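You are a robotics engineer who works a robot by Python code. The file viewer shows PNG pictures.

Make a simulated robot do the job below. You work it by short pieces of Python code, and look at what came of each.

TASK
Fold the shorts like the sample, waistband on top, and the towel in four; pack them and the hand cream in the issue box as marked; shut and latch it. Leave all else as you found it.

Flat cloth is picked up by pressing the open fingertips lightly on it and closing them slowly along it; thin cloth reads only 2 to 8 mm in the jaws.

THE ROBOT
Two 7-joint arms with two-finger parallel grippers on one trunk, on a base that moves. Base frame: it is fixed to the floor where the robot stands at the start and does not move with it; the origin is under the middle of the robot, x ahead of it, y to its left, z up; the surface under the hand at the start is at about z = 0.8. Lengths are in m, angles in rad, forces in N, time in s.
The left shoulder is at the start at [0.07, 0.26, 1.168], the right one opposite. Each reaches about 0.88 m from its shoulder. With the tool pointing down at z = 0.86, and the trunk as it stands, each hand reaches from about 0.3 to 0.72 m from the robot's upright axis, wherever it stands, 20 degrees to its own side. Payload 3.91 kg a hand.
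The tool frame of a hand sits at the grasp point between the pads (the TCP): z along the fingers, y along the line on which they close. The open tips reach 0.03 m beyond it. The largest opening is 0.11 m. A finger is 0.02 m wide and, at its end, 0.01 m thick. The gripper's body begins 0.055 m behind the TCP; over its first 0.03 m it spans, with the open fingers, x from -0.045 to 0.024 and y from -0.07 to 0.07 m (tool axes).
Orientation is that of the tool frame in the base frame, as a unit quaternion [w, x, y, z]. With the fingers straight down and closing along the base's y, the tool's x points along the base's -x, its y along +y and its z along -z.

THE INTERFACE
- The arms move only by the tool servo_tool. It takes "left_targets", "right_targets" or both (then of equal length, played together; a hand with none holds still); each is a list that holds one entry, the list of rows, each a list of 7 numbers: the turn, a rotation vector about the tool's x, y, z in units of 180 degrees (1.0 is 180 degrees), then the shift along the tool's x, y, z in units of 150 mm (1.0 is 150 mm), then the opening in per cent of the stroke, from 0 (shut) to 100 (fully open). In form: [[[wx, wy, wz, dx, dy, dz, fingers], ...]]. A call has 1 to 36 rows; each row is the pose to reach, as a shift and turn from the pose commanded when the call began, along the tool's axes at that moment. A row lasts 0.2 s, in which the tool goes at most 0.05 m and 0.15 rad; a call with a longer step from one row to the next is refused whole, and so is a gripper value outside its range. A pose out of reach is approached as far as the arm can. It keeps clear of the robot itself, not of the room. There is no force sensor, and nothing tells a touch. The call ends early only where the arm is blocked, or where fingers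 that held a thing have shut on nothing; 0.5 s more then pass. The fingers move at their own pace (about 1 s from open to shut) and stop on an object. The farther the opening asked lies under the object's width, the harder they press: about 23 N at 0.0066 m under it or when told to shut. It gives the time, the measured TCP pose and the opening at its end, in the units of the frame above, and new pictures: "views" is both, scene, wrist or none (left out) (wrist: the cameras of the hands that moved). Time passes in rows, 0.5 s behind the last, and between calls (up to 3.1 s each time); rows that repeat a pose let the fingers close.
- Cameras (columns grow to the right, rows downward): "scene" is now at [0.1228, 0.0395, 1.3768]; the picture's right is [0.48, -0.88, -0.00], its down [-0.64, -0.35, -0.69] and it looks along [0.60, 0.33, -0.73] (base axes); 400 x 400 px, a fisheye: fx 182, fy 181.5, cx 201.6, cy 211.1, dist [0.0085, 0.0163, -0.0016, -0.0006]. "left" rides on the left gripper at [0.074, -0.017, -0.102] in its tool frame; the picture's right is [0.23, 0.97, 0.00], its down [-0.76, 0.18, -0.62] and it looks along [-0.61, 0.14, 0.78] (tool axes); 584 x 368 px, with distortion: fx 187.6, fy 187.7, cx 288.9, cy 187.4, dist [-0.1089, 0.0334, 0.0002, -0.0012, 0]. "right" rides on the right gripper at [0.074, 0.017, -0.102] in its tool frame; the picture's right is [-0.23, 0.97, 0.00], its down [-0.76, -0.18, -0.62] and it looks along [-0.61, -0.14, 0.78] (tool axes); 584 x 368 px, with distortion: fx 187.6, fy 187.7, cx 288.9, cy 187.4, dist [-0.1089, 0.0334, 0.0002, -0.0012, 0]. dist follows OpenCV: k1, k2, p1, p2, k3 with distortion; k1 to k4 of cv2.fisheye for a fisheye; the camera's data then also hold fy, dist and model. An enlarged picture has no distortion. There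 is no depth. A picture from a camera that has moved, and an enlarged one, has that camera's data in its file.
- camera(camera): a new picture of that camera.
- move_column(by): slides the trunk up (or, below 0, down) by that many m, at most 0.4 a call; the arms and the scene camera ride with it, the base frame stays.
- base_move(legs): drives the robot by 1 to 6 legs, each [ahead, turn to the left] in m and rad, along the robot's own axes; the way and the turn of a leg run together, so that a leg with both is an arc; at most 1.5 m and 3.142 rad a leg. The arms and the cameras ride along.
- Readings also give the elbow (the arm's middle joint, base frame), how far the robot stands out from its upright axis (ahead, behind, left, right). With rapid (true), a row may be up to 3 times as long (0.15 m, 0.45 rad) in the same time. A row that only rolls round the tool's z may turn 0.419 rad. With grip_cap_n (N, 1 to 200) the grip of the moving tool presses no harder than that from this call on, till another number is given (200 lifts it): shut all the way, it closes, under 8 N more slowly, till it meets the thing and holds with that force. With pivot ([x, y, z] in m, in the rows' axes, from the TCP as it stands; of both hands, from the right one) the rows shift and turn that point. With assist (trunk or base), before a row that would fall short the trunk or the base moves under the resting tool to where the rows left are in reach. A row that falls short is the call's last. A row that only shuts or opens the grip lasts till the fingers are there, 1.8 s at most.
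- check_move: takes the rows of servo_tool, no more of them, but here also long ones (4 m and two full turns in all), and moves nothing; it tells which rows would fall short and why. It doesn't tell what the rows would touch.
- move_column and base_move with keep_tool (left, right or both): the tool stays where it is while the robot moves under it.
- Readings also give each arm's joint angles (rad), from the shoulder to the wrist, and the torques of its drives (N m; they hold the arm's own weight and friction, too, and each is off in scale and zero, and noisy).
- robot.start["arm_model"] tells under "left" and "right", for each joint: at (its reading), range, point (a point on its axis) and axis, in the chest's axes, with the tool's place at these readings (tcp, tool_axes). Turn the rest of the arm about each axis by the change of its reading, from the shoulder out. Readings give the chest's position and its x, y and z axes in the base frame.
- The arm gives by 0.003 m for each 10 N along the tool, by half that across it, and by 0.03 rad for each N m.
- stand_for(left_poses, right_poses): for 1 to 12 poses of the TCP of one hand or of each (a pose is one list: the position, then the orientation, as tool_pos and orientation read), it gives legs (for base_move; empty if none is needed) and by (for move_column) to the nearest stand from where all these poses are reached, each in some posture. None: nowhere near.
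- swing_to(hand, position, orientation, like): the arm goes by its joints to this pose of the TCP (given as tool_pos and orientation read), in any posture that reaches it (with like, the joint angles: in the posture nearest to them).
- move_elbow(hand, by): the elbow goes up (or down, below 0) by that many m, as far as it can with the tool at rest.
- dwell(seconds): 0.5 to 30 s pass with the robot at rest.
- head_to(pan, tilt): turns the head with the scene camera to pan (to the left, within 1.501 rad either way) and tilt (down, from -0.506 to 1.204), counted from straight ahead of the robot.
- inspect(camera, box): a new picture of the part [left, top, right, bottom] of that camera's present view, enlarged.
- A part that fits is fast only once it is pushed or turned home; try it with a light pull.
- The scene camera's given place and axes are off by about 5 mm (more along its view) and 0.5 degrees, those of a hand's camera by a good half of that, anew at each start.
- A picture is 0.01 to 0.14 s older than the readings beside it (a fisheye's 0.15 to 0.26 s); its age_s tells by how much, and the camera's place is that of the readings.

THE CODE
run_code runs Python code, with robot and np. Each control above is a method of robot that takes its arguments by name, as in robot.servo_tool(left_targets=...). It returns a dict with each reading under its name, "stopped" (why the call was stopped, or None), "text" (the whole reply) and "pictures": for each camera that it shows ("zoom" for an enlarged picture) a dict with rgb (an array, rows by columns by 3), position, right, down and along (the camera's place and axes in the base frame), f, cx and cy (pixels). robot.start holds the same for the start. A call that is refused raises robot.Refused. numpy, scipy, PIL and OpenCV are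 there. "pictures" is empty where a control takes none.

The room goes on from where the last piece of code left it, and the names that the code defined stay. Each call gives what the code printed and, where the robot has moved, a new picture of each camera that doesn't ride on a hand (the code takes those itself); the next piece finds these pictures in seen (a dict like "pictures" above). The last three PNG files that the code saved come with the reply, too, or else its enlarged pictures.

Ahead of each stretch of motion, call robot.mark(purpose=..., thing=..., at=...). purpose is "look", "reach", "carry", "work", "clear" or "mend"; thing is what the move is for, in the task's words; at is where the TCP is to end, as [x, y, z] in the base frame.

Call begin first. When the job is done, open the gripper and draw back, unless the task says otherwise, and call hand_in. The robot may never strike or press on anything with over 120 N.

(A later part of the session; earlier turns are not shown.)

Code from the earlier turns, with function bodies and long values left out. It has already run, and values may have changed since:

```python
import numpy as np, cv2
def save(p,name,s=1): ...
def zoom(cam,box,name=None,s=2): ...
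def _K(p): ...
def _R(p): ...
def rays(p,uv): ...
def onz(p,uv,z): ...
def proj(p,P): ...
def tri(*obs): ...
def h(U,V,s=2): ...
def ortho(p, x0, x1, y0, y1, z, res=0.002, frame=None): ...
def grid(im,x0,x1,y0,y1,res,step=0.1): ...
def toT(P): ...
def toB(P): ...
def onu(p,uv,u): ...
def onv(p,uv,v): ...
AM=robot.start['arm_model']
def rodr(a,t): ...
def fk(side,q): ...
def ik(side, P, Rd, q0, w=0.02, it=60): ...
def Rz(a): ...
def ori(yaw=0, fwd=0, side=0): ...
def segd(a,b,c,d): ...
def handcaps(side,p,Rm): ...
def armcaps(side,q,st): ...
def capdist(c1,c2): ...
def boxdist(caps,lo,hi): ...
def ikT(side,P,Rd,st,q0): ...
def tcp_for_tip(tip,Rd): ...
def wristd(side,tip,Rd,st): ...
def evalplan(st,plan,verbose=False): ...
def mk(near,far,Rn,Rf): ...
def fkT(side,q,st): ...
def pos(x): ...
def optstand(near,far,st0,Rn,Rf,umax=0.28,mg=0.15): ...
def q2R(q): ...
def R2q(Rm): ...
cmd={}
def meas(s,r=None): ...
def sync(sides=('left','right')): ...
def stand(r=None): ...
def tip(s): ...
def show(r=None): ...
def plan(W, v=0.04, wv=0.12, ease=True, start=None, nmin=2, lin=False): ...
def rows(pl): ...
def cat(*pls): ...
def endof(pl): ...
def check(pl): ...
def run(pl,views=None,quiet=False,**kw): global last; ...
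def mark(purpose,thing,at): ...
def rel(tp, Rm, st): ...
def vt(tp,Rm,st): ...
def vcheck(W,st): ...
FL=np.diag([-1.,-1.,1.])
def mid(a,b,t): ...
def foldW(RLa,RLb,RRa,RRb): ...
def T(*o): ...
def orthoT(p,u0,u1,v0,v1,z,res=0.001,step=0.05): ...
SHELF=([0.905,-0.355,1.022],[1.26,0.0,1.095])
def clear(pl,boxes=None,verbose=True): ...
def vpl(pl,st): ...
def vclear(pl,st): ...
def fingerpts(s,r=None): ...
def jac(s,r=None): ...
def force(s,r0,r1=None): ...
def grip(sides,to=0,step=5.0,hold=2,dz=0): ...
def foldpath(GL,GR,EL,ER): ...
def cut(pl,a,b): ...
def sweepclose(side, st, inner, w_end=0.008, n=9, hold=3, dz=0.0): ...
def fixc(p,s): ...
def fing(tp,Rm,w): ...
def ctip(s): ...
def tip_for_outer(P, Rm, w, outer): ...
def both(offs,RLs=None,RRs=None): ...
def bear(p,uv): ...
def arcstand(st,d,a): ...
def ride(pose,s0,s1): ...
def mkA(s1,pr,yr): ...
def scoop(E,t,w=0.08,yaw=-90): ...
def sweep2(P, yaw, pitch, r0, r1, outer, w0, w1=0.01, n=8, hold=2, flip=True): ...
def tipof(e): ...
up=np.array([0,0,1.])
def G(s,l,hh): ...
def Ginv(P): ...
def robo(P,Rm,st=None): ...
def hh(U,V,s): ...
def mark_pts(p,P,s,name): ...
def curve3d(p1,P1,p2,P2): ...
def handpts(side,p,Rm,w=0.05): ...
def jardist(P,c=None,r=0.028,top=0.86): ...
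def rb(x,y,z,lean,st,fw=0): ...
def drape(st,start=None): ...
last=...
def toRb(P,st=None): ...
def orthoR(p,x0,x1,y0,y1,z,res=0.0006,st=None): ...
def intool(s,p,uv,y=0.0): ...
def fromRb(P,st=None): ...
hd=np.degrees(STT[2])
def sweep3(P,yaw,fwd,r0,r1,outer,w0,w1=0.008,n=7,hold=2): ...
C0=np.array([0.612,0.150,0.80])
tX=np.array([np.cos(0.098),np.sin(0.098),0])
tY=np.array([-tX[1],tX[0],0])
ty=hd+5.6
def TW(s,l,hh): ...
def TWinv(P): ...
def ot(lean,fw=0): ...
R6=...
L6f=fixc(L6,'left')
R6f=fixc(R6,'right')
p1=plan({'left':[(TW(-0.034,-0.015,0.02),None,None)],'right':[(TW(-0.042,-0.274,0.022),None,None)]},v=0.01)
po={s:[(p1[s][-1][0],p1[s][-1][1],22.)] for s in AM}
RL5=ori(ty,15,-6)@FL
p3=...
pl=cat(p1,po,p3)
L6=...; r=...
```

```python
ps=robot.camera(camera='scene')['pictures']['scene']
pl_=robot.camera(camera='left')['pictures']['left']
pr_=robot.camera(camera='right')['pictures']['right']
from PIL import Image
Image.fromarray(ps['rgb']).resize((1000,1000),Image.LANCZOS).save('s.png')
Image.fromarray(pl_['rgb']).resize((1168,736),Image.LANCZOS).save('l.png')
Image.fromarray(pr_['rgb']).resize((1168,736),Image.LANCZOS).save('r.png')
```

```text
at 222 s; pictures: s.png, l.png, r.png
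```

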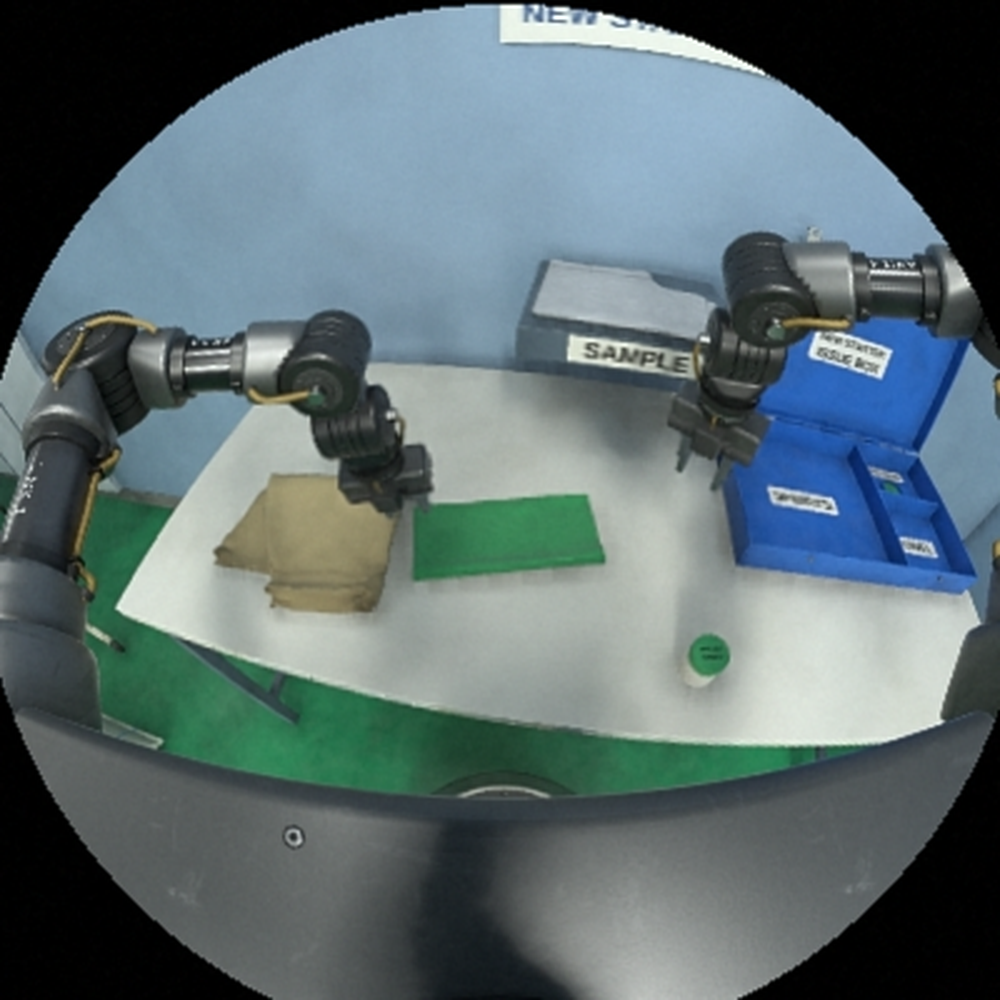

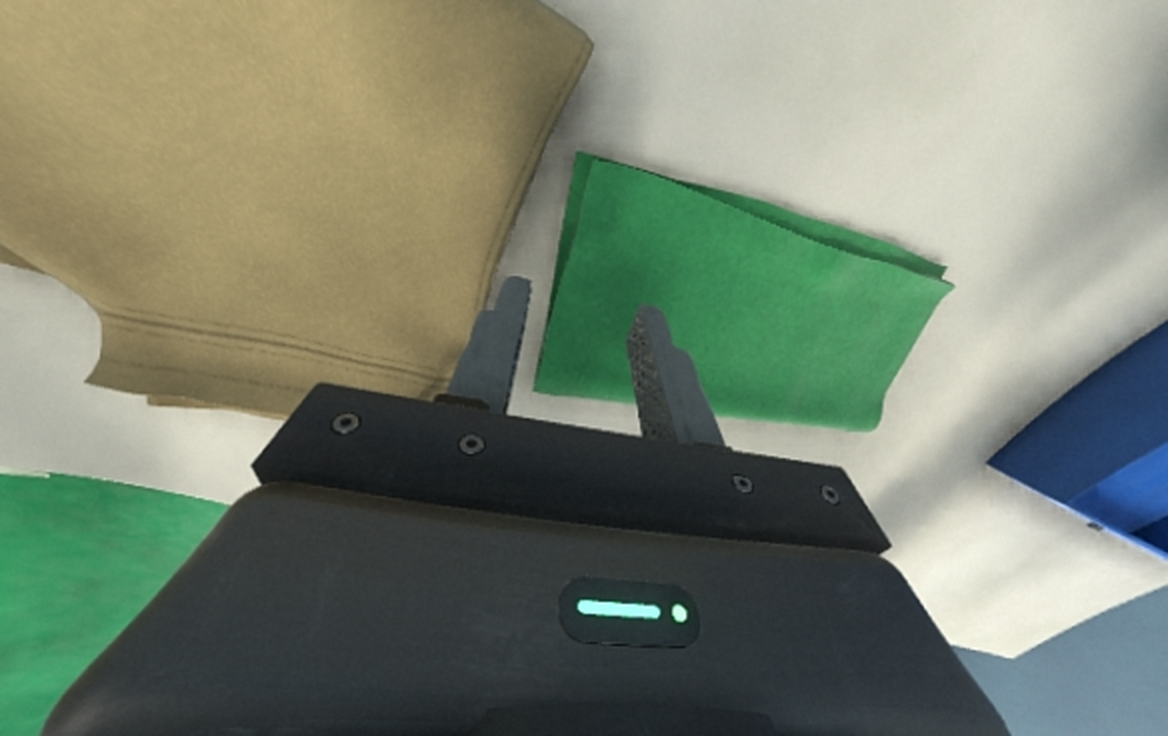

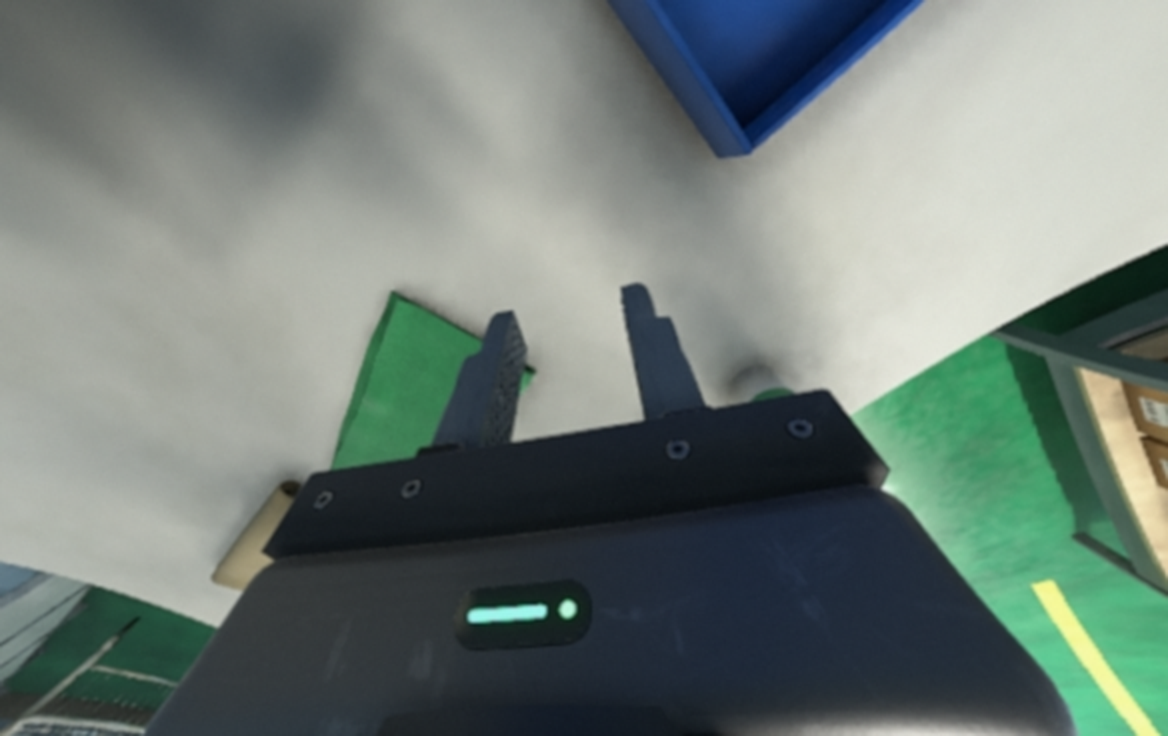

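```python
plc=fixc(pl_,'left')
def px2TW(p,U,V,z,s=2): 
    P=toT(onz(p,[h(U,V,s)],z)); return np.round(TWinv(P),4)
for nm,(U,V,z) in dict(farL_bot=(577,152,0.802),farL_top=(593,157,0.805),nearL=(535,391,0.808),midL=(555,270,0.803),farR_bot=(946,267,0.802),farR_top=(954,284,0.812),nearR=(880,428,0.81),sh1=(592,47,0.815),sh2=(520,205,0.812),sh3=(490,280,0.812),sh4=(450,385,0.812)).items():
    print(nm,px2TW(plc,U,V,z))
print(ty, TWinv(ctip('left')) if callable(ctip) else None)
lY=TW(0,1,0)-TW(0,0,0); sX=TW(1,0,0)-TW(0,0,0); print(lY,sX,TW(0,0,0))
for side_end in (10,20,30,40):
  for yaw in (0,-15):
    Rr_=ori(ty+yaw,15,side_end)@FL
    q,e,_=ikT('left',tcp_for_tip(TW(-0.07,-0.27,0.02),Rr_),Rr_,stand(),np.array(last['left_joint angles']))
    print(side_end,yaw,round(e,4),np.round(q,2))
print([ (j['range']) for j in robot.start['arm_model']['left']['joints']] if 'joints' in robot.start['arm_model']['left'] else robot.start['arm_model']['left'])
```

```text
farL_bot [-0.0009  0.0014  0.002 ]
farL_top [-0.0017 -0.007   0.005 ]
nearL [-0.1392 -0.0006  0.008 ]
midL [-0.0636  0.0007  0.003 ]
farR_bot [ 0.0005 -0.286   0.002 ]
farR_top [-0.0099 -0.2881  0.012 ]
nearR [-0.1352 -0.3019  0.01  ]
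sh1 [0.0421 0.0059 0.015 ]
sh2 [-0.0332  0.0261  0.012 ]
sh3 [-0.074   0.0357  0.012 ]
sh4 [-0.1401  0.0512  0.012 ]
15.273129013010259 [-0.07  -0.005  0.075]
[-0.2637  0.9646  0.    ] [0.9646 0.2637 0.    ] [0.7768 0.1475 0.8   ]
10 0 0.2584 [ 1.39  0.41 -1.58  1.92 -1.22 -0.49 -0.14]
10 -15 0.1222 [ 1.48 -0.   -1.7   1.46 -1.22 -0.37 -0.39]
20 0 0.2924 [ 1.43  0.41 -1.66  1.96 -1.22 -0.53 -0.13]
20 -15 0.2738 [ 1.23  0.41 -1.39  1.75 -1.22 -0.55 -0.74]
30 0 0.3301 [ 1.44  0.41 -1.69  1.94 -1.22 -0.54 -0.2 ]
30 -15 0.3088 [ 1.25  0.41 -1.46  1.77 -1.22 -0.63 -0.77]
40 0 0.3661 [ 1.46  0.41 -1.75  1.95 -1.22 -0.6  -0.23]
40 -15 0.3413 [ 1.18  0.41 -1.45  1.76 -1.22 -0.8  -0.9 ]
{'at': [2.11586, 0.5222, -2.15653, 1.61356, -1.25768, 0.45448, 2.5953], 'range': [[-1.15192, 2.96706], [-0.40143, 2.56563], [-2.56563, 2.56563], [0.03491, 2.51327], [-1.46608, 1.46608], [-2.00713, 2.00713], [-3.00197, 3.00197]], 'point': [[0.0698, 0.1878, 0.0001], [0.0698, 0.2601, 0.0001], [0.1539, 0.3168, 0.0511], [0.3701, 0.4265, 0.1622], [0.5354, 0.2686, 0.1118], [0.5644, 0.2862, 0.0421], [0.5644, 0.2861, -0.0129]], 'axis': [[0.0, -1.0, 0.0], [-0.5187, 0.0, 0.855], [-0.741, -0.4988, -0.4496], [0.1965, 0.4791, -0.8555], [-0.7678, -0.4674, -0.4381], [-0.5197, 0.8544, -0.0008], [0.0004, 0.0012, 1.0]], 'slides': [False, False, False, False, False, False, False], 'tcp': [0.5644, 0.2859, -0.1479], 'tool_axes': [[-1.0, -0.0001, 0.0004], [-0.0001, 1.0, -0.0012], [-0.0004, -0.0012, -1.0]]}
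at 222 s; pictures: none, as the robot has not moved
```

```python
def foldplan(side_end=35,yaw_end=0,l_end=-0.245):
    P=TW(-0.07,0.006,-0.002)
    s0,cl=sweep2(P,ty,15,-6,-15,lY,0.044)
    a=plan({'left':[(tipof(s0) if False else s0[0]+.03*s0[1][:,2],s0[1],40)]},v=0.025)
    b={'left':cl}
    e=cl[-1]; t0=TWinv(e[0]+.03*e[1][:,2])
    Rr_=lambda sd,yw=0: ori(ty+yw,15,sd)@FL
    c=plan({'left':[(TW(-0.07,t0[1]-0.012,0.05),Rr_(-12),0),(TW(-0.07,-0.085,0.095),Rr_(-3),0),(TW(-0.07,-0.15,0.105),Rr_(10,yaw_end/2),0),(TW(-0.07,-0.21,0.075),Rr_(side_end*0.75,yaw_end),0),(TW(-0.07,l_end,0.022),Rr_(side_end,yaw_end),0),(TW(-0.07,-0.31,0.022),Rr_(side_end,yaw_end),30)]},start={'left':e})
    print('pinch tip',t0.round(4))
    return cat(a,b,c)
fp=foldplan()
check(fp)
for da in (-0.2,-0.3,-0.4,-0.5):
    st=stand()+[0,0,da,0]
    print(da); check(vpl(fp,st))
```

```text
pinch tip [-0.0604 -0.0323  0.0018]
28 rows: left hand would fall short: row 23, 24, 25, 26, 27, 28 (row 23: joint 2, 5 at its end (1 is at the shoulder); short by 0.027 m and 0.105 rad; no clear posture reaches the last pose from here; with assist the robot looks for a place from which the rows are in reach)
-0.2
28 rows: left hand would fall short: row 24, 25, 26, 27, 28 (row 24: joint 2, 5 at its end (1 is at the shoulder); short by 0.015 m and 0.052 rad; no clear posture reaches the last pose from here; it does with the tool turned by [0.332, -0.262, -0.297] rad about the base axes; with assist the robot looks for a place from which the rows are in reach)
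-0.3
28 rows: left hand would fall short: row 25, 26, 27, 28 (row 25: joint 2, 5 at its end (1 is at the shoulder); short by 0.02 m and 0.035 rad; no clear posture reaches the last pose from here; it does with the tool turned by [0.017, -0.436, -0.297] rad about the base axes; with assist the robot looks for a place from which the rows are in reach)
-0.4
28 rows: left hand would fall short: row 26, 27, 28 (row 26: joint 2, 3, 5 at its end (1 is at the shoulder); short by 0.024 m and 0.017 rad; another posture of the arm reaches the last pose; with assist the robot looks for a place from which the rows are in reach)
-0.5
28 rows: left hand would fall short: row 27, 28 (row 27: joint 3, 5 at its end (1 is at the shoulder); short by 0.026 m and 0.0 rad; the last pose is in reach with the trunk moved by 0.05 m; with assist the robot looks for a place from which the rows are in reach)
at 222 s; pictures: scene
```

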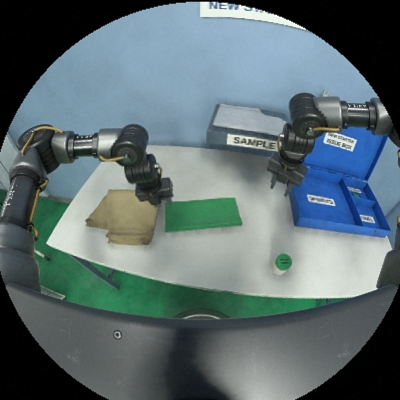

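```python
import io,contextlib
def chk(pl):
    with contextlib.redirect_stdout(io.StringIO()): r=check(pl)
    return r['text'][:130]
for se in (0,10,20):
    with contextlib.redirect_stdout(io.StringIO()): fp=foldplan(se)
    for da,dz in ((0,0),(0,0.05),(0,0.1),(-0.3,0),(-0.3,0.05),(-0.45,0.05)):
        print(se,da,dz,chk(vpl(fp,stand()+[0,0,da,dz])))
```

```text
0 0 0 left hand would fall short: row 26, 27 (row 26: joint 2, 5 at its end (1 is at the shoulder); short by 0.027 m and 0.0 rad; no cle
0 0 0.05 left hand would fall short: row 25, 26, 27 (row 25: joint 2 at its end (1 is at the shoulder); short by 0.005 m and 0.0 rad; no cl
0 0 0.1 left hand would fall short: row 25, 26, 27 (row 25: the arm would meet the robot's body; short by 0.009 m and 0.0 rad; no clear po
0 -0.3 0 every row is in reach
0 -0.3 0.05 every row is in reach
0 -0.45 0.05 every row is in reach
10 0 0 left hand would fall short: row 24, 25, 26, 27 (row 24: joint 2, 5 at its end (1 is at the shoulder); short by 0.021 m and 0.017 r
10 0 0.05 left hand would fall short: row 24, 25, 26, 27 (row 24: joint 2, 5 at its end (1 is at the shoulder); short by 0.024 m and 0.017 r
10 0 0.1 left hand would fall short: row 24, 25, 26, 27 (row 24: joint 2, 5 at its end (1 is at the shoulder); short by 0.025 m and 0.017 r
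10 -0.3 0 every row is in reach
10 -0.3 0.05 every row is in reach
10 -0.45 0.05 every row is in reach
20 0 0 left hand would fall short: row 23, 24, 25, 26, 27 (row 23: joint 2, 5 at its end (1 is at the shoulder); short by 0.028 m and 0.0
20 0 0.05 left hand would fall short: row 23, 24, 25, 26, 27 (row 23: joint 2, 5 at its end (1 is at the shoulder); short by 0.03 m and 0.03
20 0 0.1 left hand would fall short: row 23, 24, 25, 26, 27 (row 23: joint 2, 5 at its end (1 is at the shoulder); short by 0.031 m and 0.0
20 -0.3 0 left hand would fall short: row 26, 27 (row 26: joint 2, 5 at its end (1 is at the shoulder); short by 0.012 m and 0.0 rad; the la
20 -0.3 0.05 left hand would fall short: row 26, 27 (row 26: joint 2, 5 at its end (1 is at the shoulder); short by 0.021 m and 0.0 rad; anothe
20 -0.45 0.05 every row is in reach
at 222 s; pictures: scene
```

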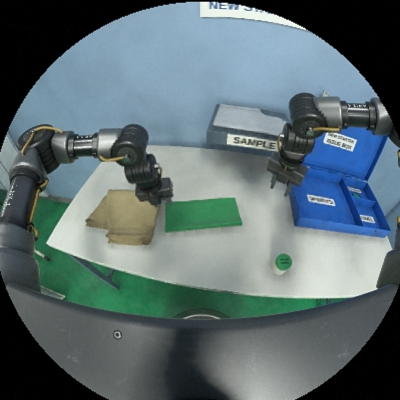

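```python
def foldplanR(start,side_end=40,l_end=-0.245):
    P=TW(-0.07,0.006,-0.002)
    s0,cl=sweep2(P,ty,15,-6,-15,lY,0.044)
    a=plan({'right':[(s0[0]+.03*s0[1][:,2],s0[1],40)]},v=0.025,start=start)
    b={'right':cl}; e=cl[-1]; t0=TWinv(e[0]+.03*e[1][:,2])
    Rr_=lambda sd,yw=0: ori(ty+yw,15,sd)@FL
    c=plan({'right':[(TW(-0.065,t0[1]-0.012,0.05),Rr_(-12),0),(TW(-0.065,-0.085,0.095),Rr_(-3),0),(TW(-0.065,-0.15,0.105),Rr_(15),0),(TW(-0.065,-0.21,0.075),Rr_(side_end*0.8),0),(TW(-0.065,l_end,0.022),Rr_(side_end),0),(TW(-0.065,-0.31,0.022),Rr_(side_end),30)]},start={'right':e})
    return cat(a,b,c)
Rh=ori(ty,15,-6)@FL; Ph=TW(-0.07,-0.010,0.085); hov=(tcp_for_tip(Ph,Rh),Rh,40)
s0_=stand()
for da in (0.35,0.45,0.55):
    s1_=s0_+[0,0,da,0]
    pre=ride(hov,s1_,s0_)
    p0=plan({'right':[(pre[0]+.03*pre[1][:,2],pre[1],40)]})
    fp=foldplanR({'right':hov})
    full=cat(p0,vpl(fp,s1_))
    print(da,(pre[0]+.03*pre[1][:,2]).round(3),chk(full))
    o=clear(p0)
    q=np.array(last['right_joint angles'])
    for p_ in p0['right']: q,e,_=ikT('right',p_[0],p_[1],s0_,q)
    print('  turn clr',[round(boxdist(armcaps('right',q,s0_+[0,0,da*t,0]),*SHELF),3) for t in np.linspace(0,1,6)])
    dd=[]
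    for p_ in fp['right']:
        q,e,_=ikT('right',p_[0],p_[1],s1_,q); dd.append((e,boxdist(armcaps('right',q,s1_),*SHELF),jardist(handpts('right',p_[0],p_[1]),np.array([0.556,-0.305]),0.032,0.8725)))
    dd=np.array(dd); print('  fold err',dd[:,0].max().round(4),'shelf',dd[:,1].min().round(3),dd[:,1].argmin(),'jar',dd[:,2].min().round(3),len(dd))
```

```text
0.35 [ 0.757 -0.07   0.885] every row is in reach
ik err 0.0002 arms 0.028 at 7 boxes [0.076] at [1] of 8
  turn clr [np.float64(0.083), np.float64(0.087), np.float64(0.093), np.float64(0.111), np.float64(0.139), np.float64(0.174)]
  fold err 0.0001 shelf 0.054 24 jar 0.154 30
0.45 [ 0.757 -0.126  0.885] every row is in reach
ik err 0.0002 arms 0.079 at 6 boxes [0.076] at [0] of 7
  turn clr [np.float64(0.084), np.float64(0.083), np.float64(0.087), np.float64(0.099), np.float64(0.13), np.float64(0.174)]
  fold err 0.0002 shelf 0.054 24 jar 0.154 30
0.55 [ 0.752 -0.182  0.885] every row is in reach
ik err 0.0 arms 0.131 at 4 boxes [0.077] at [0] of 5
  turn clr [np.float64(0.09), np.float64(0.083), np.float64(0.084), np.float64(0.092), np.float64(0.122), np.float64(0.174)]
  fold err 0.0002 shelf 0.054 24 jar 0.154 30
at 222 s; pictures: scene
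```

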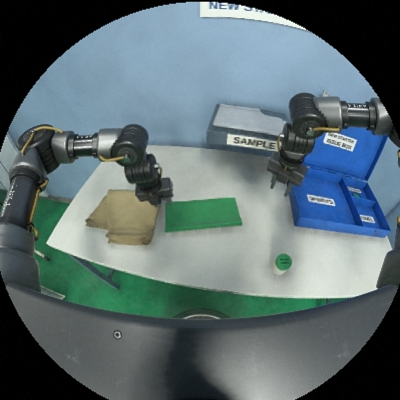

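```python
s1_=stand()+[0,0,0.45,0]
def track(side,poses,st,q):
    o=[]
    for p_ in poses:
        q,e,_=ikT(side,p_[0],p_[1],st,q); o.append((e,q.copy()))
    return o
def pose(P,Rm,o=0): return (tcp_for_tip(np.array(P,float),Rm),Rm,o)
q0={s:np.array(last[s+'_joint angles']) for s in AM}
for d in (0.16,0.2,0.24):
  s2_=arcstand(s1_,d,0)
  for yl,yr in ((-87,-87),(-87,93),(93,93)):
    W={}
    for s,y,P in (('left',yl,(0.80,0.405)),('right',yr,(0.81,0.215))):
        sg=1 if y<0 else -1
        W[s]=[((P[0],P[1],0.88),ori(y,0,-6*sg)@FL,50),((P[0],P[1],0.80),ori(y,0,-8*sg)@FL,50),((P[0]-0.02,P[1],0.805),ori(y,0,-18*sg)@FL,0)]
    st_={s:ride((*cmd[s],40),stand(),s2_) for s in AM}
    pl=plan(W,start=st_)
    print(d,s2_.round(3),yl,yr,chk(vpl(pl,s2_)))
```

```text
0.16 [ 0.329 -0.01   0.618  1.171] -87 -87 left hand would fall short: row 23, 24, 25 (row 23: joint 3 at its end (1 is at the shoulder); short by 0.004 m and 0.017 rad; ano
0.16 [ 0.329 -0.01   0.618  1.171] -87 93 left hand would fall short: row 23, 24, 25 (row 23: joint 3 at its end (1 is at the shoulder); short by 0.004 m and 0.017 rad; ano
0.16 [ 0.329 -0.01   0.618  1.171] 93 93 left hand would fall short: row 18, 19, 20 (row 18: joint 3 at its end (1 is at the shoulder); short by 0.004 m and 0.017 rad; ano
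0.2 [0.362 0.014 0.618 1.171] -87 -87 every row is in reach
0.2 [0.362 0.014 0.618 1.171] -87 93 every row is in reach
0.2 [0.362 0.014 0.618 1.171] 93 93 every row is in reach
0.24 [0.394 0.037 0.618 1.171] -87 -87 every row is in reach
0.24 [0.394 0.037 0.618 1.171] -87 93 every row is in reach
0.24 [0.394 0.037 0.618 1.171] 93 93 every row is in reach
at 222 s; pictures: scene
```

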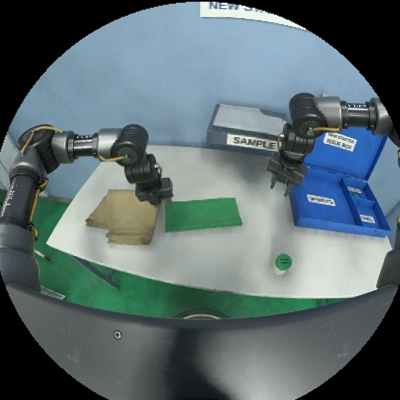

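```python
LID=([1.095,-0.95,0.86],[1.25,-0.39,1.25])
def capsclear(pl,st,boxes,q=None):
    q={s:np.array((q or q0)[s]) for s in AM}; n=len(next(iter(pl.values()))); o=[]
    for i in range(n):
        caps={}; e=0
        for s in AM:
            if s in pl:
                q[s],e1,_=ikT(s,pl[s][i][0],pl[s][i][1],st,q[s]); e=max(e,e1)
            caps[s]=armcaps(s,q[s],st)
        o.append([e,capdist(caps['left'],caps['right'])]+[min(boxdist(caps[s],*b) for s in pl) for b in boxes])
    o=np.array(o); return o,q
for st in ([0.36,-0.565,0,1.171],[0.36,-0.65,0.12,1.171],[0.38,-0.68,0.2,1.171],[0.38,-0.68,0.2,1.22],[0.36,-0.68,0.3,1.171]):
  st=np.array(st)
  for yl,yr in ((-90,-90),(-90,90)):
    W={}
    for s,y,v in (('left',yl,-0.475),('right',yr,-0.665)):
        sg=1 if y<0 else -1
        W[s]=[((0.76,v,1.13),ori(y,0,15*sg)@FL,0),((0.84,v,1.07),None,0),((0.94,v,0.93),None,0),((1.015,v,0.83),None,0),((1.045,v,0.835),None,40)]
    st_={s:ride((*cmd[s],40),stand(),st) for s in AM}
    pl=plan(W,start=st_)
    o,_=capsclear(pl,st,[SHELF,LID]); o=o[-14:]
    print(st,yl,yr,'err',o[:,0].max().round(3),'arms,shelf,lid',o[:,1:].min(0).round(3),chk(vpl(pl,st)))
```

```text
[ 0.36  -0.565  0.     1.171] -90 -90 err 0.0 arms,shelf,lid [ 0.041 -0.003 -0.001] every row is in reach
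[ 0.36  -0.565  0.     1.171] -90 90 err 0.0 arms,shelf,lid [-0.014 -0.003 -0.001] every row is in reach
[ 0.36  -0.65   0.12   1.171] -90 -90 err 0.0 arms,shelf,lid [ 0.041  0.014 -0.001] every row is in reach
[ 0.36  -0.65   0.12   1.171] -90 90 err 0.0 arms,shelf,lid [-0.014  0.014 -0.001] every row is in reach
[ 0.38  -0.68   0.2    1.171] -90 -90 err 0.0 arms,shelf,lid [ 0.041  0.018 -0.001] every row is in reach
[ 0.38  -0.68   0.2    1.171] -90 90 err 0.0 arms,shelf,lid [-0.014  0.017 -0.001] every row is in reach
[ 0.38 -0.68  0.2   1.22] -90 -90 err 0.0 arms,shelf,lid [ 0.041  0.02  -0.001] every row is in reach
[ 0.38 -0.68  0.2   1.22] -90 90 err 0.0 arms,shelf,lid [-0.014  0.021 -0.001] every row is in reach
[ 0.36  -0.68   0.3    1.171] -90 -90 err 0.0 arms,shelf,lid [ 0.041  0.04  -0.001] every row is in reach
[ 0.36  -0.68   0.3    1.171] -90 90 err 0.0 arms,shelf,lid [-0.014  0.04  -0.001] every row is in reach
at 222 s; pictures: scene
```

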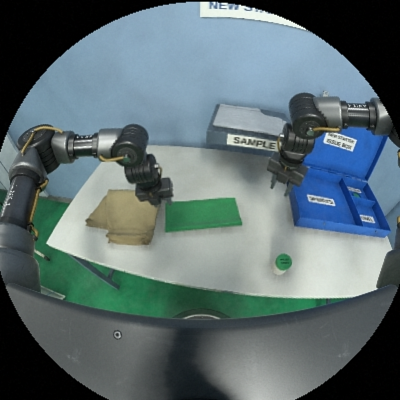

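```python
s0_=stand(); s1_=s0_+[0,0,0.45,0]
pre=ride(hov,s1_,s0_)
PL_,RL_=robo((0.56,0.20,0.95),ori(-50,5,0)@FL)
p0=plan({'right':[(tipof(pre),pre[1],40)],'left':[(PL_,RL_,50)]},wv=0.14)
check(p0); clear(p0)
mark('reach','towel',Ph+[0,0,0.03])
run(p0,quiet=True)
last=robot.base_move(legs=[[0,0.45]]); sync(); show(); print(stand())
print(TWinv(ctip('right')))
pr_=robot.camera(camera='right')['pictures']['right']; pl_=robot.camera(camera='left')['pictures']['left']
save(last['pictures']['scene'],'s.png',2.5) if False else Image.fromarray(last['pictures']['scene']['rgb']).resize((1000,1000),Image.LANCZOS).save('s.png')
save(pr_,'r.png',2); save(pl_,'l.png',2)
```

```text
10 rows: every row is in reach
ik err 0.0002 arms 0.175 at 9 boxes [0.076] at [0] of 10
t 226.6 stopped None stand [ 0.1981 -0.1018  0.6149  1.1712]
  left tip [0.5399 0.385  0.9501] err [0. 0. 0.] z [ 0.09 -0.03 -1.  ] y [-0.26 -0.97  0.  ] w 0.0537 el [0.29 0.46 1.29]
    q [ 1.96  0.47 -1.99  1.71 -1.2   0.28 -1.2 ] tq [22.86, -0.71, 6.37, -2.26, 0.14, -0.03, 0.0]
  right tip [0.7123 0.118  0.8854] err [0. 0. 0.] z [ 0.28 -0.03 -0.96] y [ 0.26 -0.96  0.1 ] w 0.0424 el [ 0.69 -0.06  1.3 ]
    q [ 1.95  0.05 -2.19  1.75 -1.13  0.08  0.4 ] tq [21.93, 2.25, 6.06, -2.73, -0.53, -0.34, -0.04]
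[ 0.1981 -0.1018  0.6149  1.1712]
[-0.07   -0.0114  0.0854]
at 227 s; pictures: scene, s.png, r.png, l.png
```

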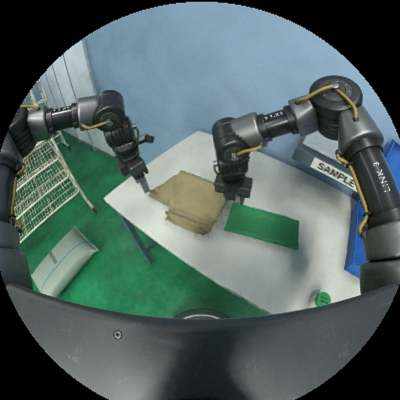

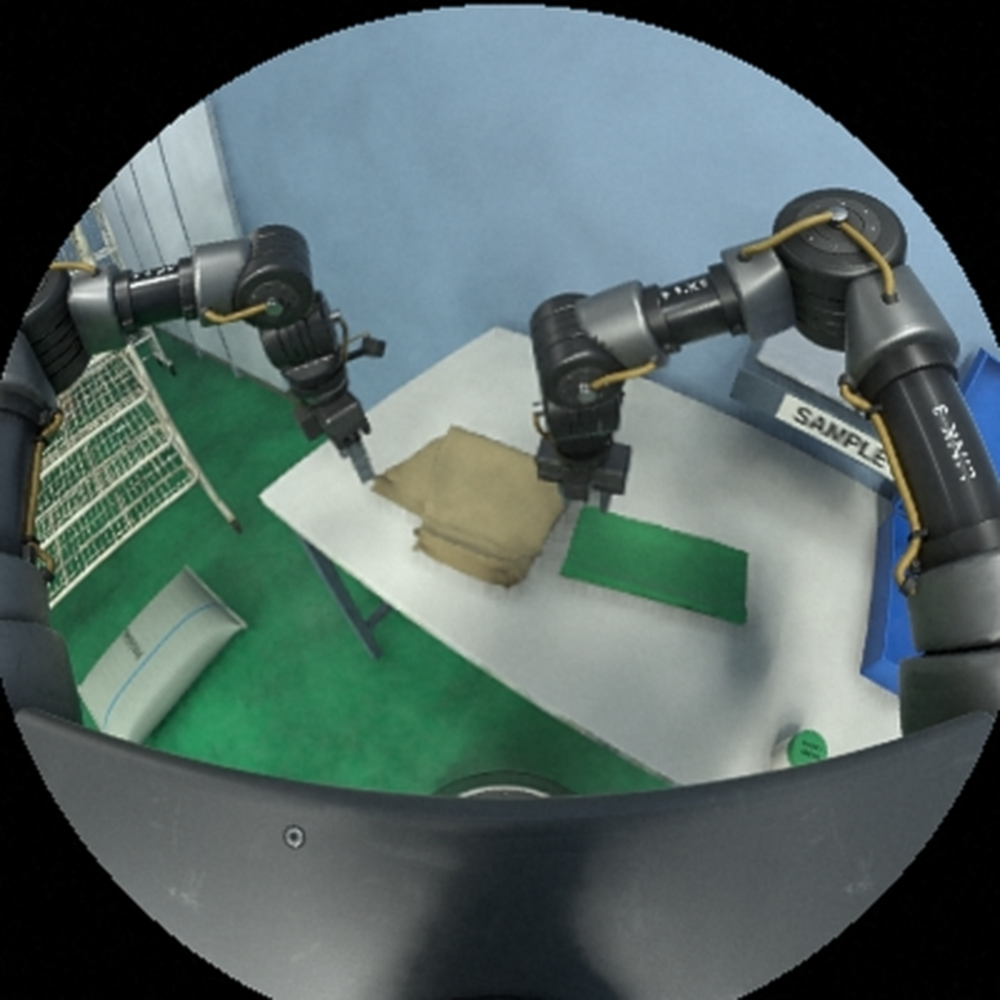

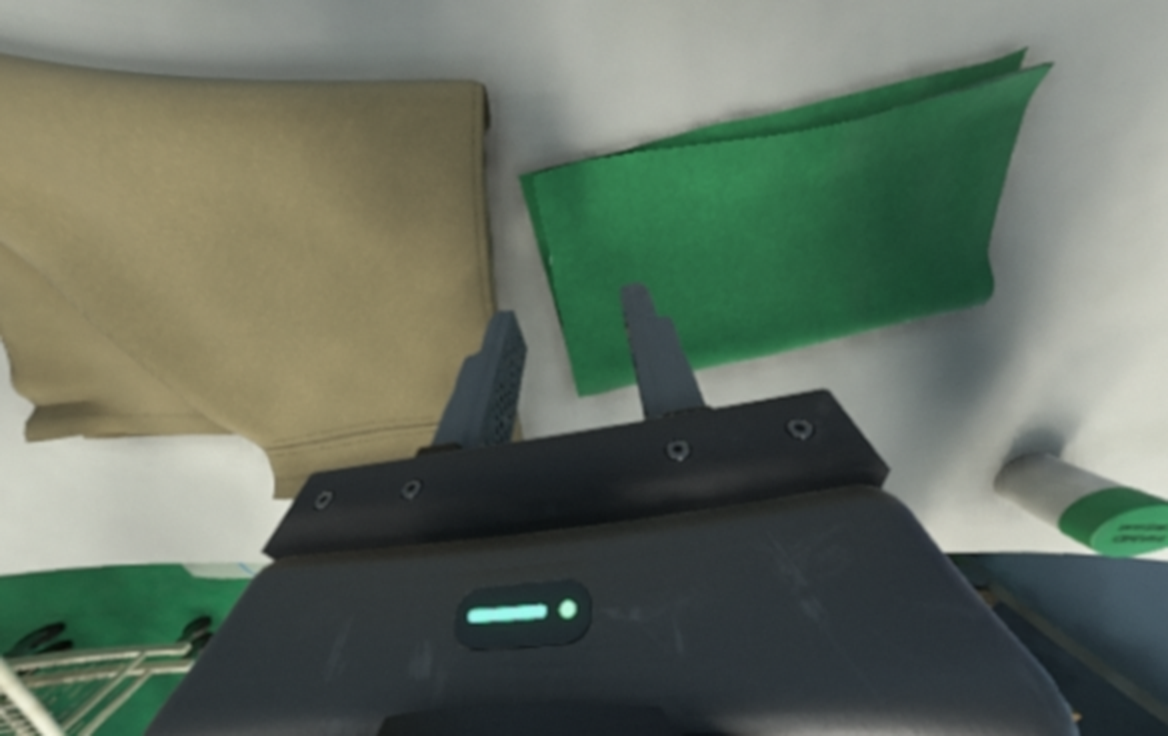

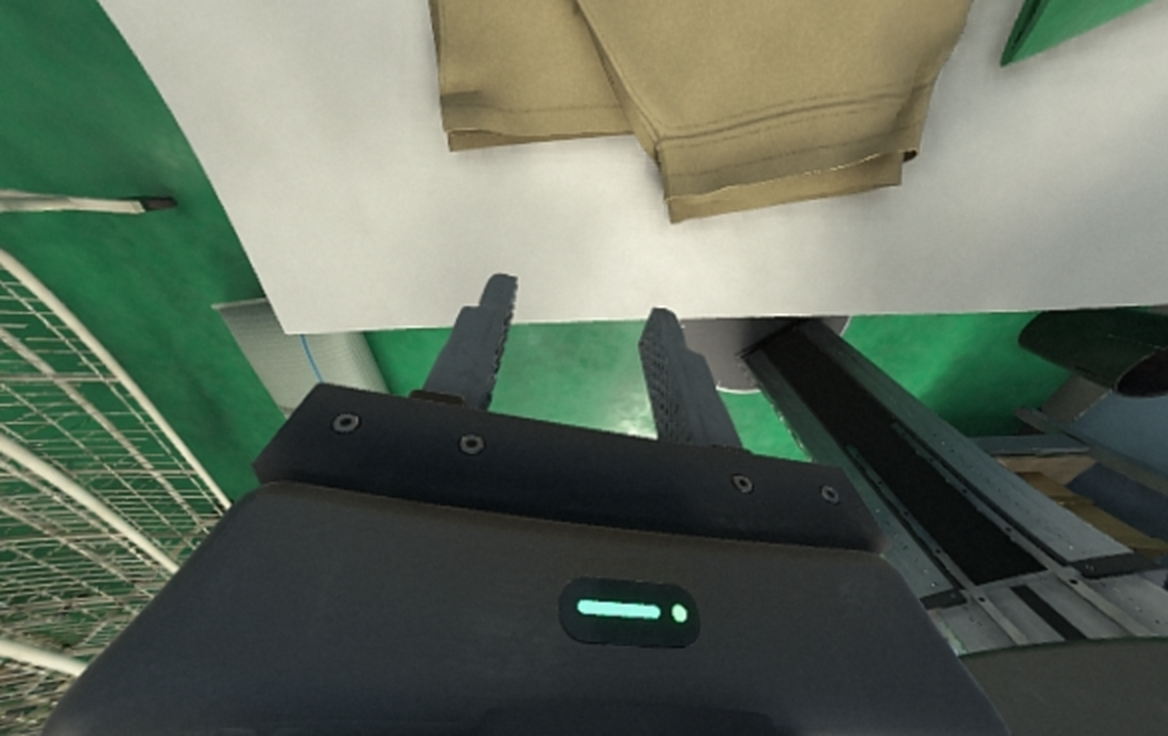

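```python
prc=fixc(pr_,'right')
for nm,(U,V,z) in dict(farL_bot=(520,176,0.802),farL_top=(533,174,0.805),nearL=(581,396,0.806),midL=(551,283,0.803),farR_bot=(1027,47,0.802),farR_top=(1053,63,0.812),nearR=(992,295,0.81),sh1=(486,90,0.815),sh3=(495,290,0.812)).items():
    print(nm,px2TW(prc,U,V,z))
print(TWinv(toT(onz(fixc(pl_,'left'),[h(1003,66)],0.803))))
```

```text
farL_bot [-0.0024  0.0001  0.002 ]
farL_top [-0.0034 -0.0073  0.005 ]
nearL [-0.1409 -0.0031  0.006 ]
midL [-0.0643 -0.002   0.003 ]
farR_bot [ 0.0002 -0.2826  0.002 ]
farR_top [-0.0117 -0.2857  0.012 ]
nearR [-0.1348 -0.2923  0.01  ]
sh1 [0.0387 0.0049 0.015 ]
sh3 [-0.0592  0.0302  0.012 ]
[-0.1438 -0.0007  0.003 ]
at 227 s; pictures: none, as the robot has not moved
```

```python
P=TW(-0.078,0.005,-0.002)
s0,cl=sweep2(P,ty,10,-6,-15,lY,0.044)
a=plan({'right':[(tipof(s0)+[0,0,0.012],s0[1],40),(tipof(s0),s0[1],40)]},v=0.025)
e=cl[-1]; t0=TWinv(tipof(e)); print(t0)
Rr_=lambda sd: ori(ty,10,sd)@FL
c=plan({'right':[(TW(t0[0],t0[1]-0.004,0.025),None,0),(TW(t0[0],t0[1]-0.018,0.06),Rr_(-12),0)]},v=0.025,start={'right':e})
check(cat(a,{'right':cl},c))
mark('reach','towel',s0[0]); r0=last
run(cat(a,{'right':cl})); print(force('right',r0))
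mark('work','towel',c['right'][-1][0])
r=run(c,views='both')
save(r['pictures']['right'],'r.png',2)
z=zoom('scene',[190,150,320,280],'z.png',2)
```

```text
[-0.0682 -0.0335  0.001 ]
21 rows: every row is in reach
t 229.8 stopped None stand [ 0.1976 -0.1025  0.6146  1.1712]
  left tip [0.5396 0.3842 0.9504] err [-0.2 -0.8  0.3] z [ 0.09 -0.03 -1.  ] y [-0.26 -0.97  0.  ] w 0.0537 el [0.29 0.46 1.29]
    q [ 1.96  0.47 -1.99  1.71 -1.2   0.28 -1.2 ] tq [22.88, -0.24, 6.36, -2.33, 0.18, -0.03, 0.0]
  right tip [0.7197 0.0977 0.8052] err [-0.2  0.5  4.3] z [ 0.23 -0.2  -0.95] y [ 0.26 -0.93  0.26] w 0.0073 el [ 0.69 -0.03  1.23]
    q [ 1.78 -0.03 -2.29  1.53 -1.16  0.14  0.27] tq [16.4, 1.82, 2.87, -1.29, -0.56, 0.32, -0.05]
[ 0.1  3.6 10.7]
t 231.2 stopped None stand [ 0.1983 -0.1021  0.6147  1.1712]
  left tip [0.5399 0.3848 0.9502] err [ 0.1 -0.3  0.1] z [ 0.09 -0.03 -1.  ] y [-0.26 -0.97  0.  ] w 0.0537 el [0.29 0.46 1.29]
    q [ 1.96  0.47 -1.99  1.71 -1.2   0.28 -1.2 ] tq [22.79, -0.31, 6.84, -2.27, 0.24, -0.08, 0.07]
  right tip [0.7246 0.0797 0.8605] err [-0.1 -0.1  0.5] z [ 0.22 -0.15 -0.96] y [ 0.26 -0.94  0.21] w 0.0062 el [ 0.71 -0.07  1.27]
    q [ 1.89  0.08 -2.22  1.7  -1.18  0.15  0.3 ] tq [23.14, 2.27, 6.01, -2.54, -0.67, -0.13, 0.02]
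2.52 times; it has an f, cx and cy of its own 457.8 (400, 400, 3)
at 231 s; pictures: scene, r.png, z.png
```

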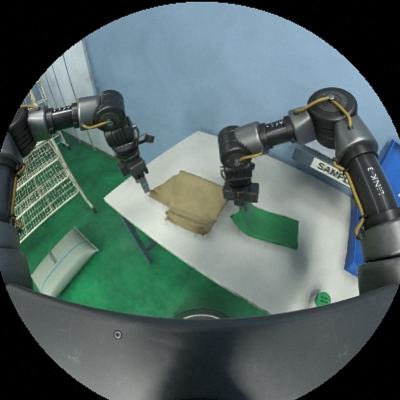

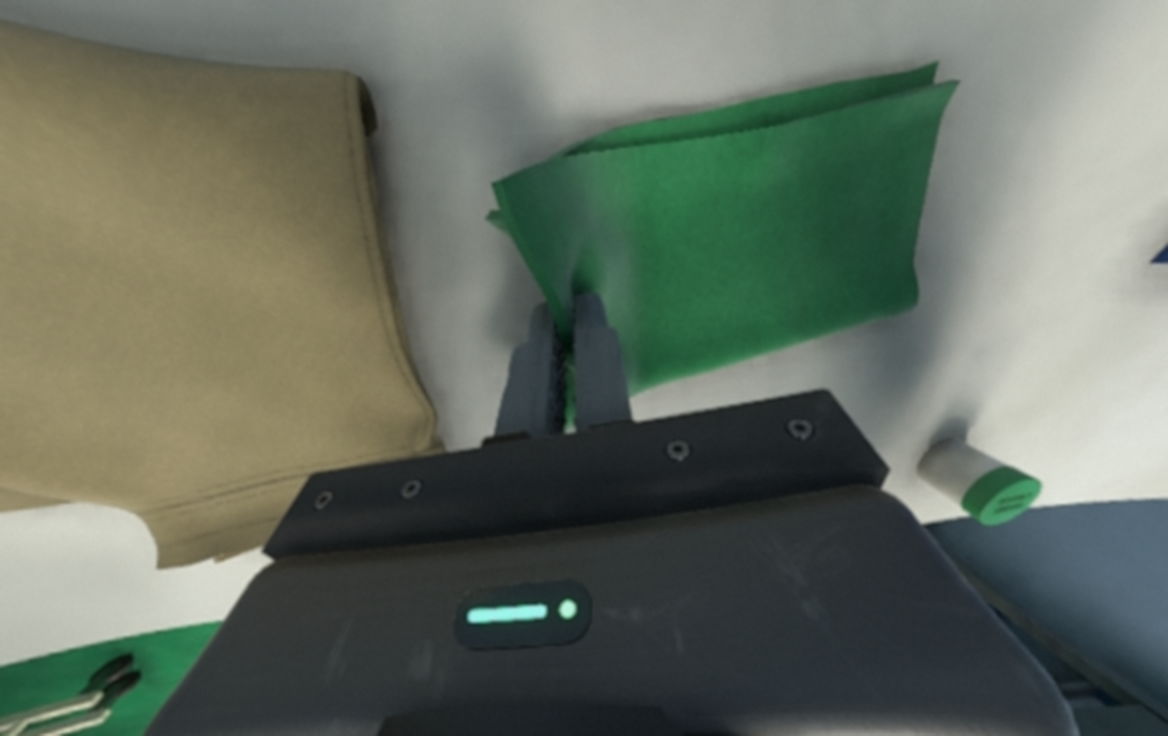

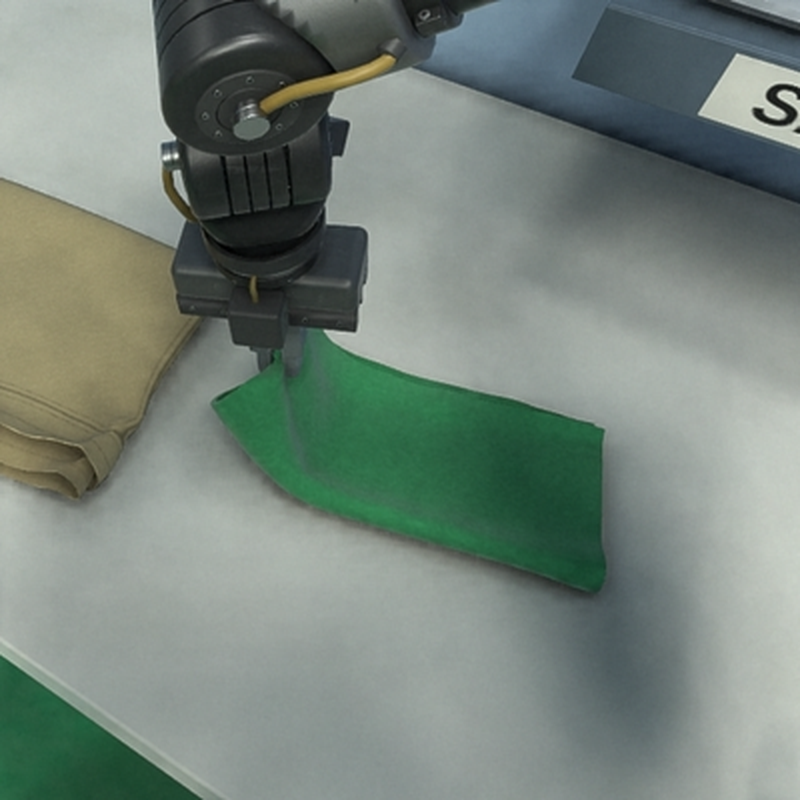

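```python
s_=-0.068
c=plan({'right':[(TW(s_,-0.085,0.098),Rr_(-4),0),(TW(s_,-0.145,0.112),Rr_(14),0),(TW(s_,-0.205,0.092),Rr_(32),0)]},v=0.025,wv=0.11)
check(c); clear(c)
mark('work','towel',tcp_for_tip(TW(s_,-0.245,0.022),Rr_(40)))
r=run(c,views='both')
save(r['pictures']['right'],'r.png',2)
z=zoom('scene',[210,160,340,290],'z.png',2)
```

```text
11 rows: every row is in reach
ik err 0.0001 arms 0.207 at 0 boxes [0.04] at [10] of 11
t 234.4 stopped None stand [ 0.1985 -0.1024  0.6147  1.1736]
  left tip [0.5402 0.3845 0.9501] err [ 0.4 -0.5  0. ] z [ 0.09 -0.03 -1.  ] y [-0.26 -0.97  0.  ] w 0.0537 el [0.29 0.46 1.3 ]
    q [ 1.96  0.47 -1.99  1.71 -1.2   0.28 -1.2 ] tq [23.48, -0.9, 6.49, -2.33, 0.19, -0.03, 0.04]
  right tip [ 0.7655 -0.0681  0.8916] err [ 0.3  0.1 -0.5] z [ 0.03  0.55 -0.83] y [ 0.22 -0.82 -0.53] w 0.0049 el [ 0.74 -0.46  1.21]
    q [ 1.85  1.18 -2.1   2.18 -0.7  -0.09 -0.25] tq [12.91, -3.11, 8.18, -0.13, 1.3, -0.24, 0.01]
2.27 times; it has an f, cx and cy of its own 412.8 (400, 400, 3)
at 234 s; pictures: scene, r.png, z.png
```

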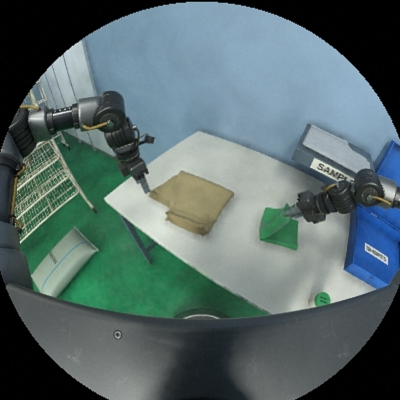

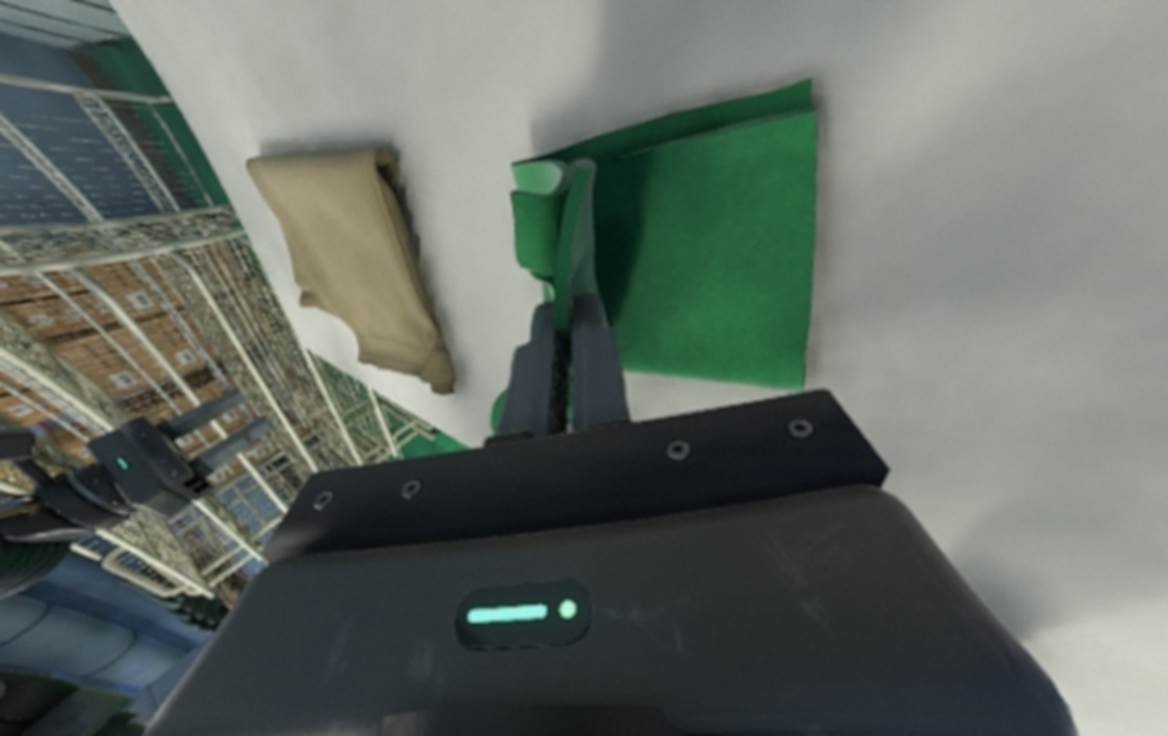

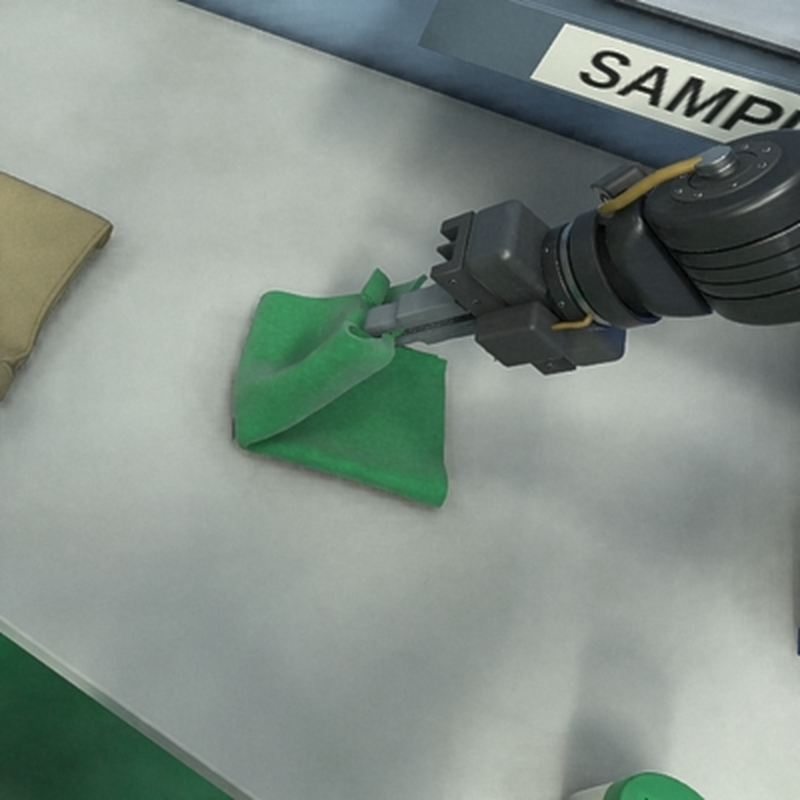

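```python
prc=fixc(r['pictures']['right'],'right')
for nm,(U,V,z_) in dict(farR_bot=(811,79,0.802),farR_top=(817,112,0.808),nearR=(804,387,0.81),farfold=(513,163,0.815)).items():
    print(nm,px2TW(prc,U,V,z_))
for nm,(U,V,z_) in dict(kink=(240,444,0.806),nearR=(444,503,0.806),farfold=(265,297,0.82),farR=(447,360,0.804)).items():
    print('scene',nm,px2TW(z,U,V,z_))
```

```text
farR_bot [-0.0002 -0.28    0.002 ]
farR_top [-0.0122 -0.2829  0.008 ]
nearR [-0.1385 -0.2823  0.01  ]
farfold [ 0.0008 -0.1265  0.015 ]
scene kink [-0.1332 -0.1408  0.006 ]
scene nearR [-0.1316 -0.29    0.006 ]
scene farfold [ 0.0104 -0.138   0.02  ]
scene farR [ 0.0079 -0.2932  0.004 ]
at 234 s; pictures: none, as the robot has not moved
```

```python
c=plan({'right':[(TW(s_,-0.232,0.058),Rr_(40),0),(TW(s_,-0.245,0.026),Rr_(45),0)]},v=0.025,wv=0.11)
check(c); clear(c)
r=run(c,views='both')
save(r['pictures']['right'],'r.png',2)
z=zoom('scene',[240,180,330,270],'z.png',2)
```

```text
6 rows: every row is in reach
ik err 0.0 arms 0.4 at 0 boxes [0.04] at [0] of 6
t 236.0 stopped None stand [ 0.1987 -0.1026  0.6147  1.1711]
  left tip [0.5403 0.3843 0.9504] err [ 0.5 -0.8  0.3] z [ 0.09 -0.03 -1.  ] y [-0.26 -0.97  0.  ] w 0.0537 el [0.29 0.46 1.29]
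    q [ 1.96  0.47 -1.99  1.71 -1.2   0.28 -1.2 ] tq [22.74, -0.74, 6.19, -2.95, 0.16, -0.07, -0.01]
  right tip [ 0.7756 -0.1072  0.8259] err [-0.2 -0.5 -0.2] z [-0.02  0.72 -0.69] y [ 0.19 -0.68 -0.71] w 0.0049 el [ 0.7  -0.51  1.15]
    q [ 1.55  1.35 -2.12  2.03 -0.32  0.08 -0.6 ] tq [11.01, 0.25, 7.8, 1.23, 1.36, 0.09, -0.01]
3.31 times; it has an f, cx and cy of its own 602.3 (400, 400, 3)
at 236 s; pictures: scene, r.png, z.png
```

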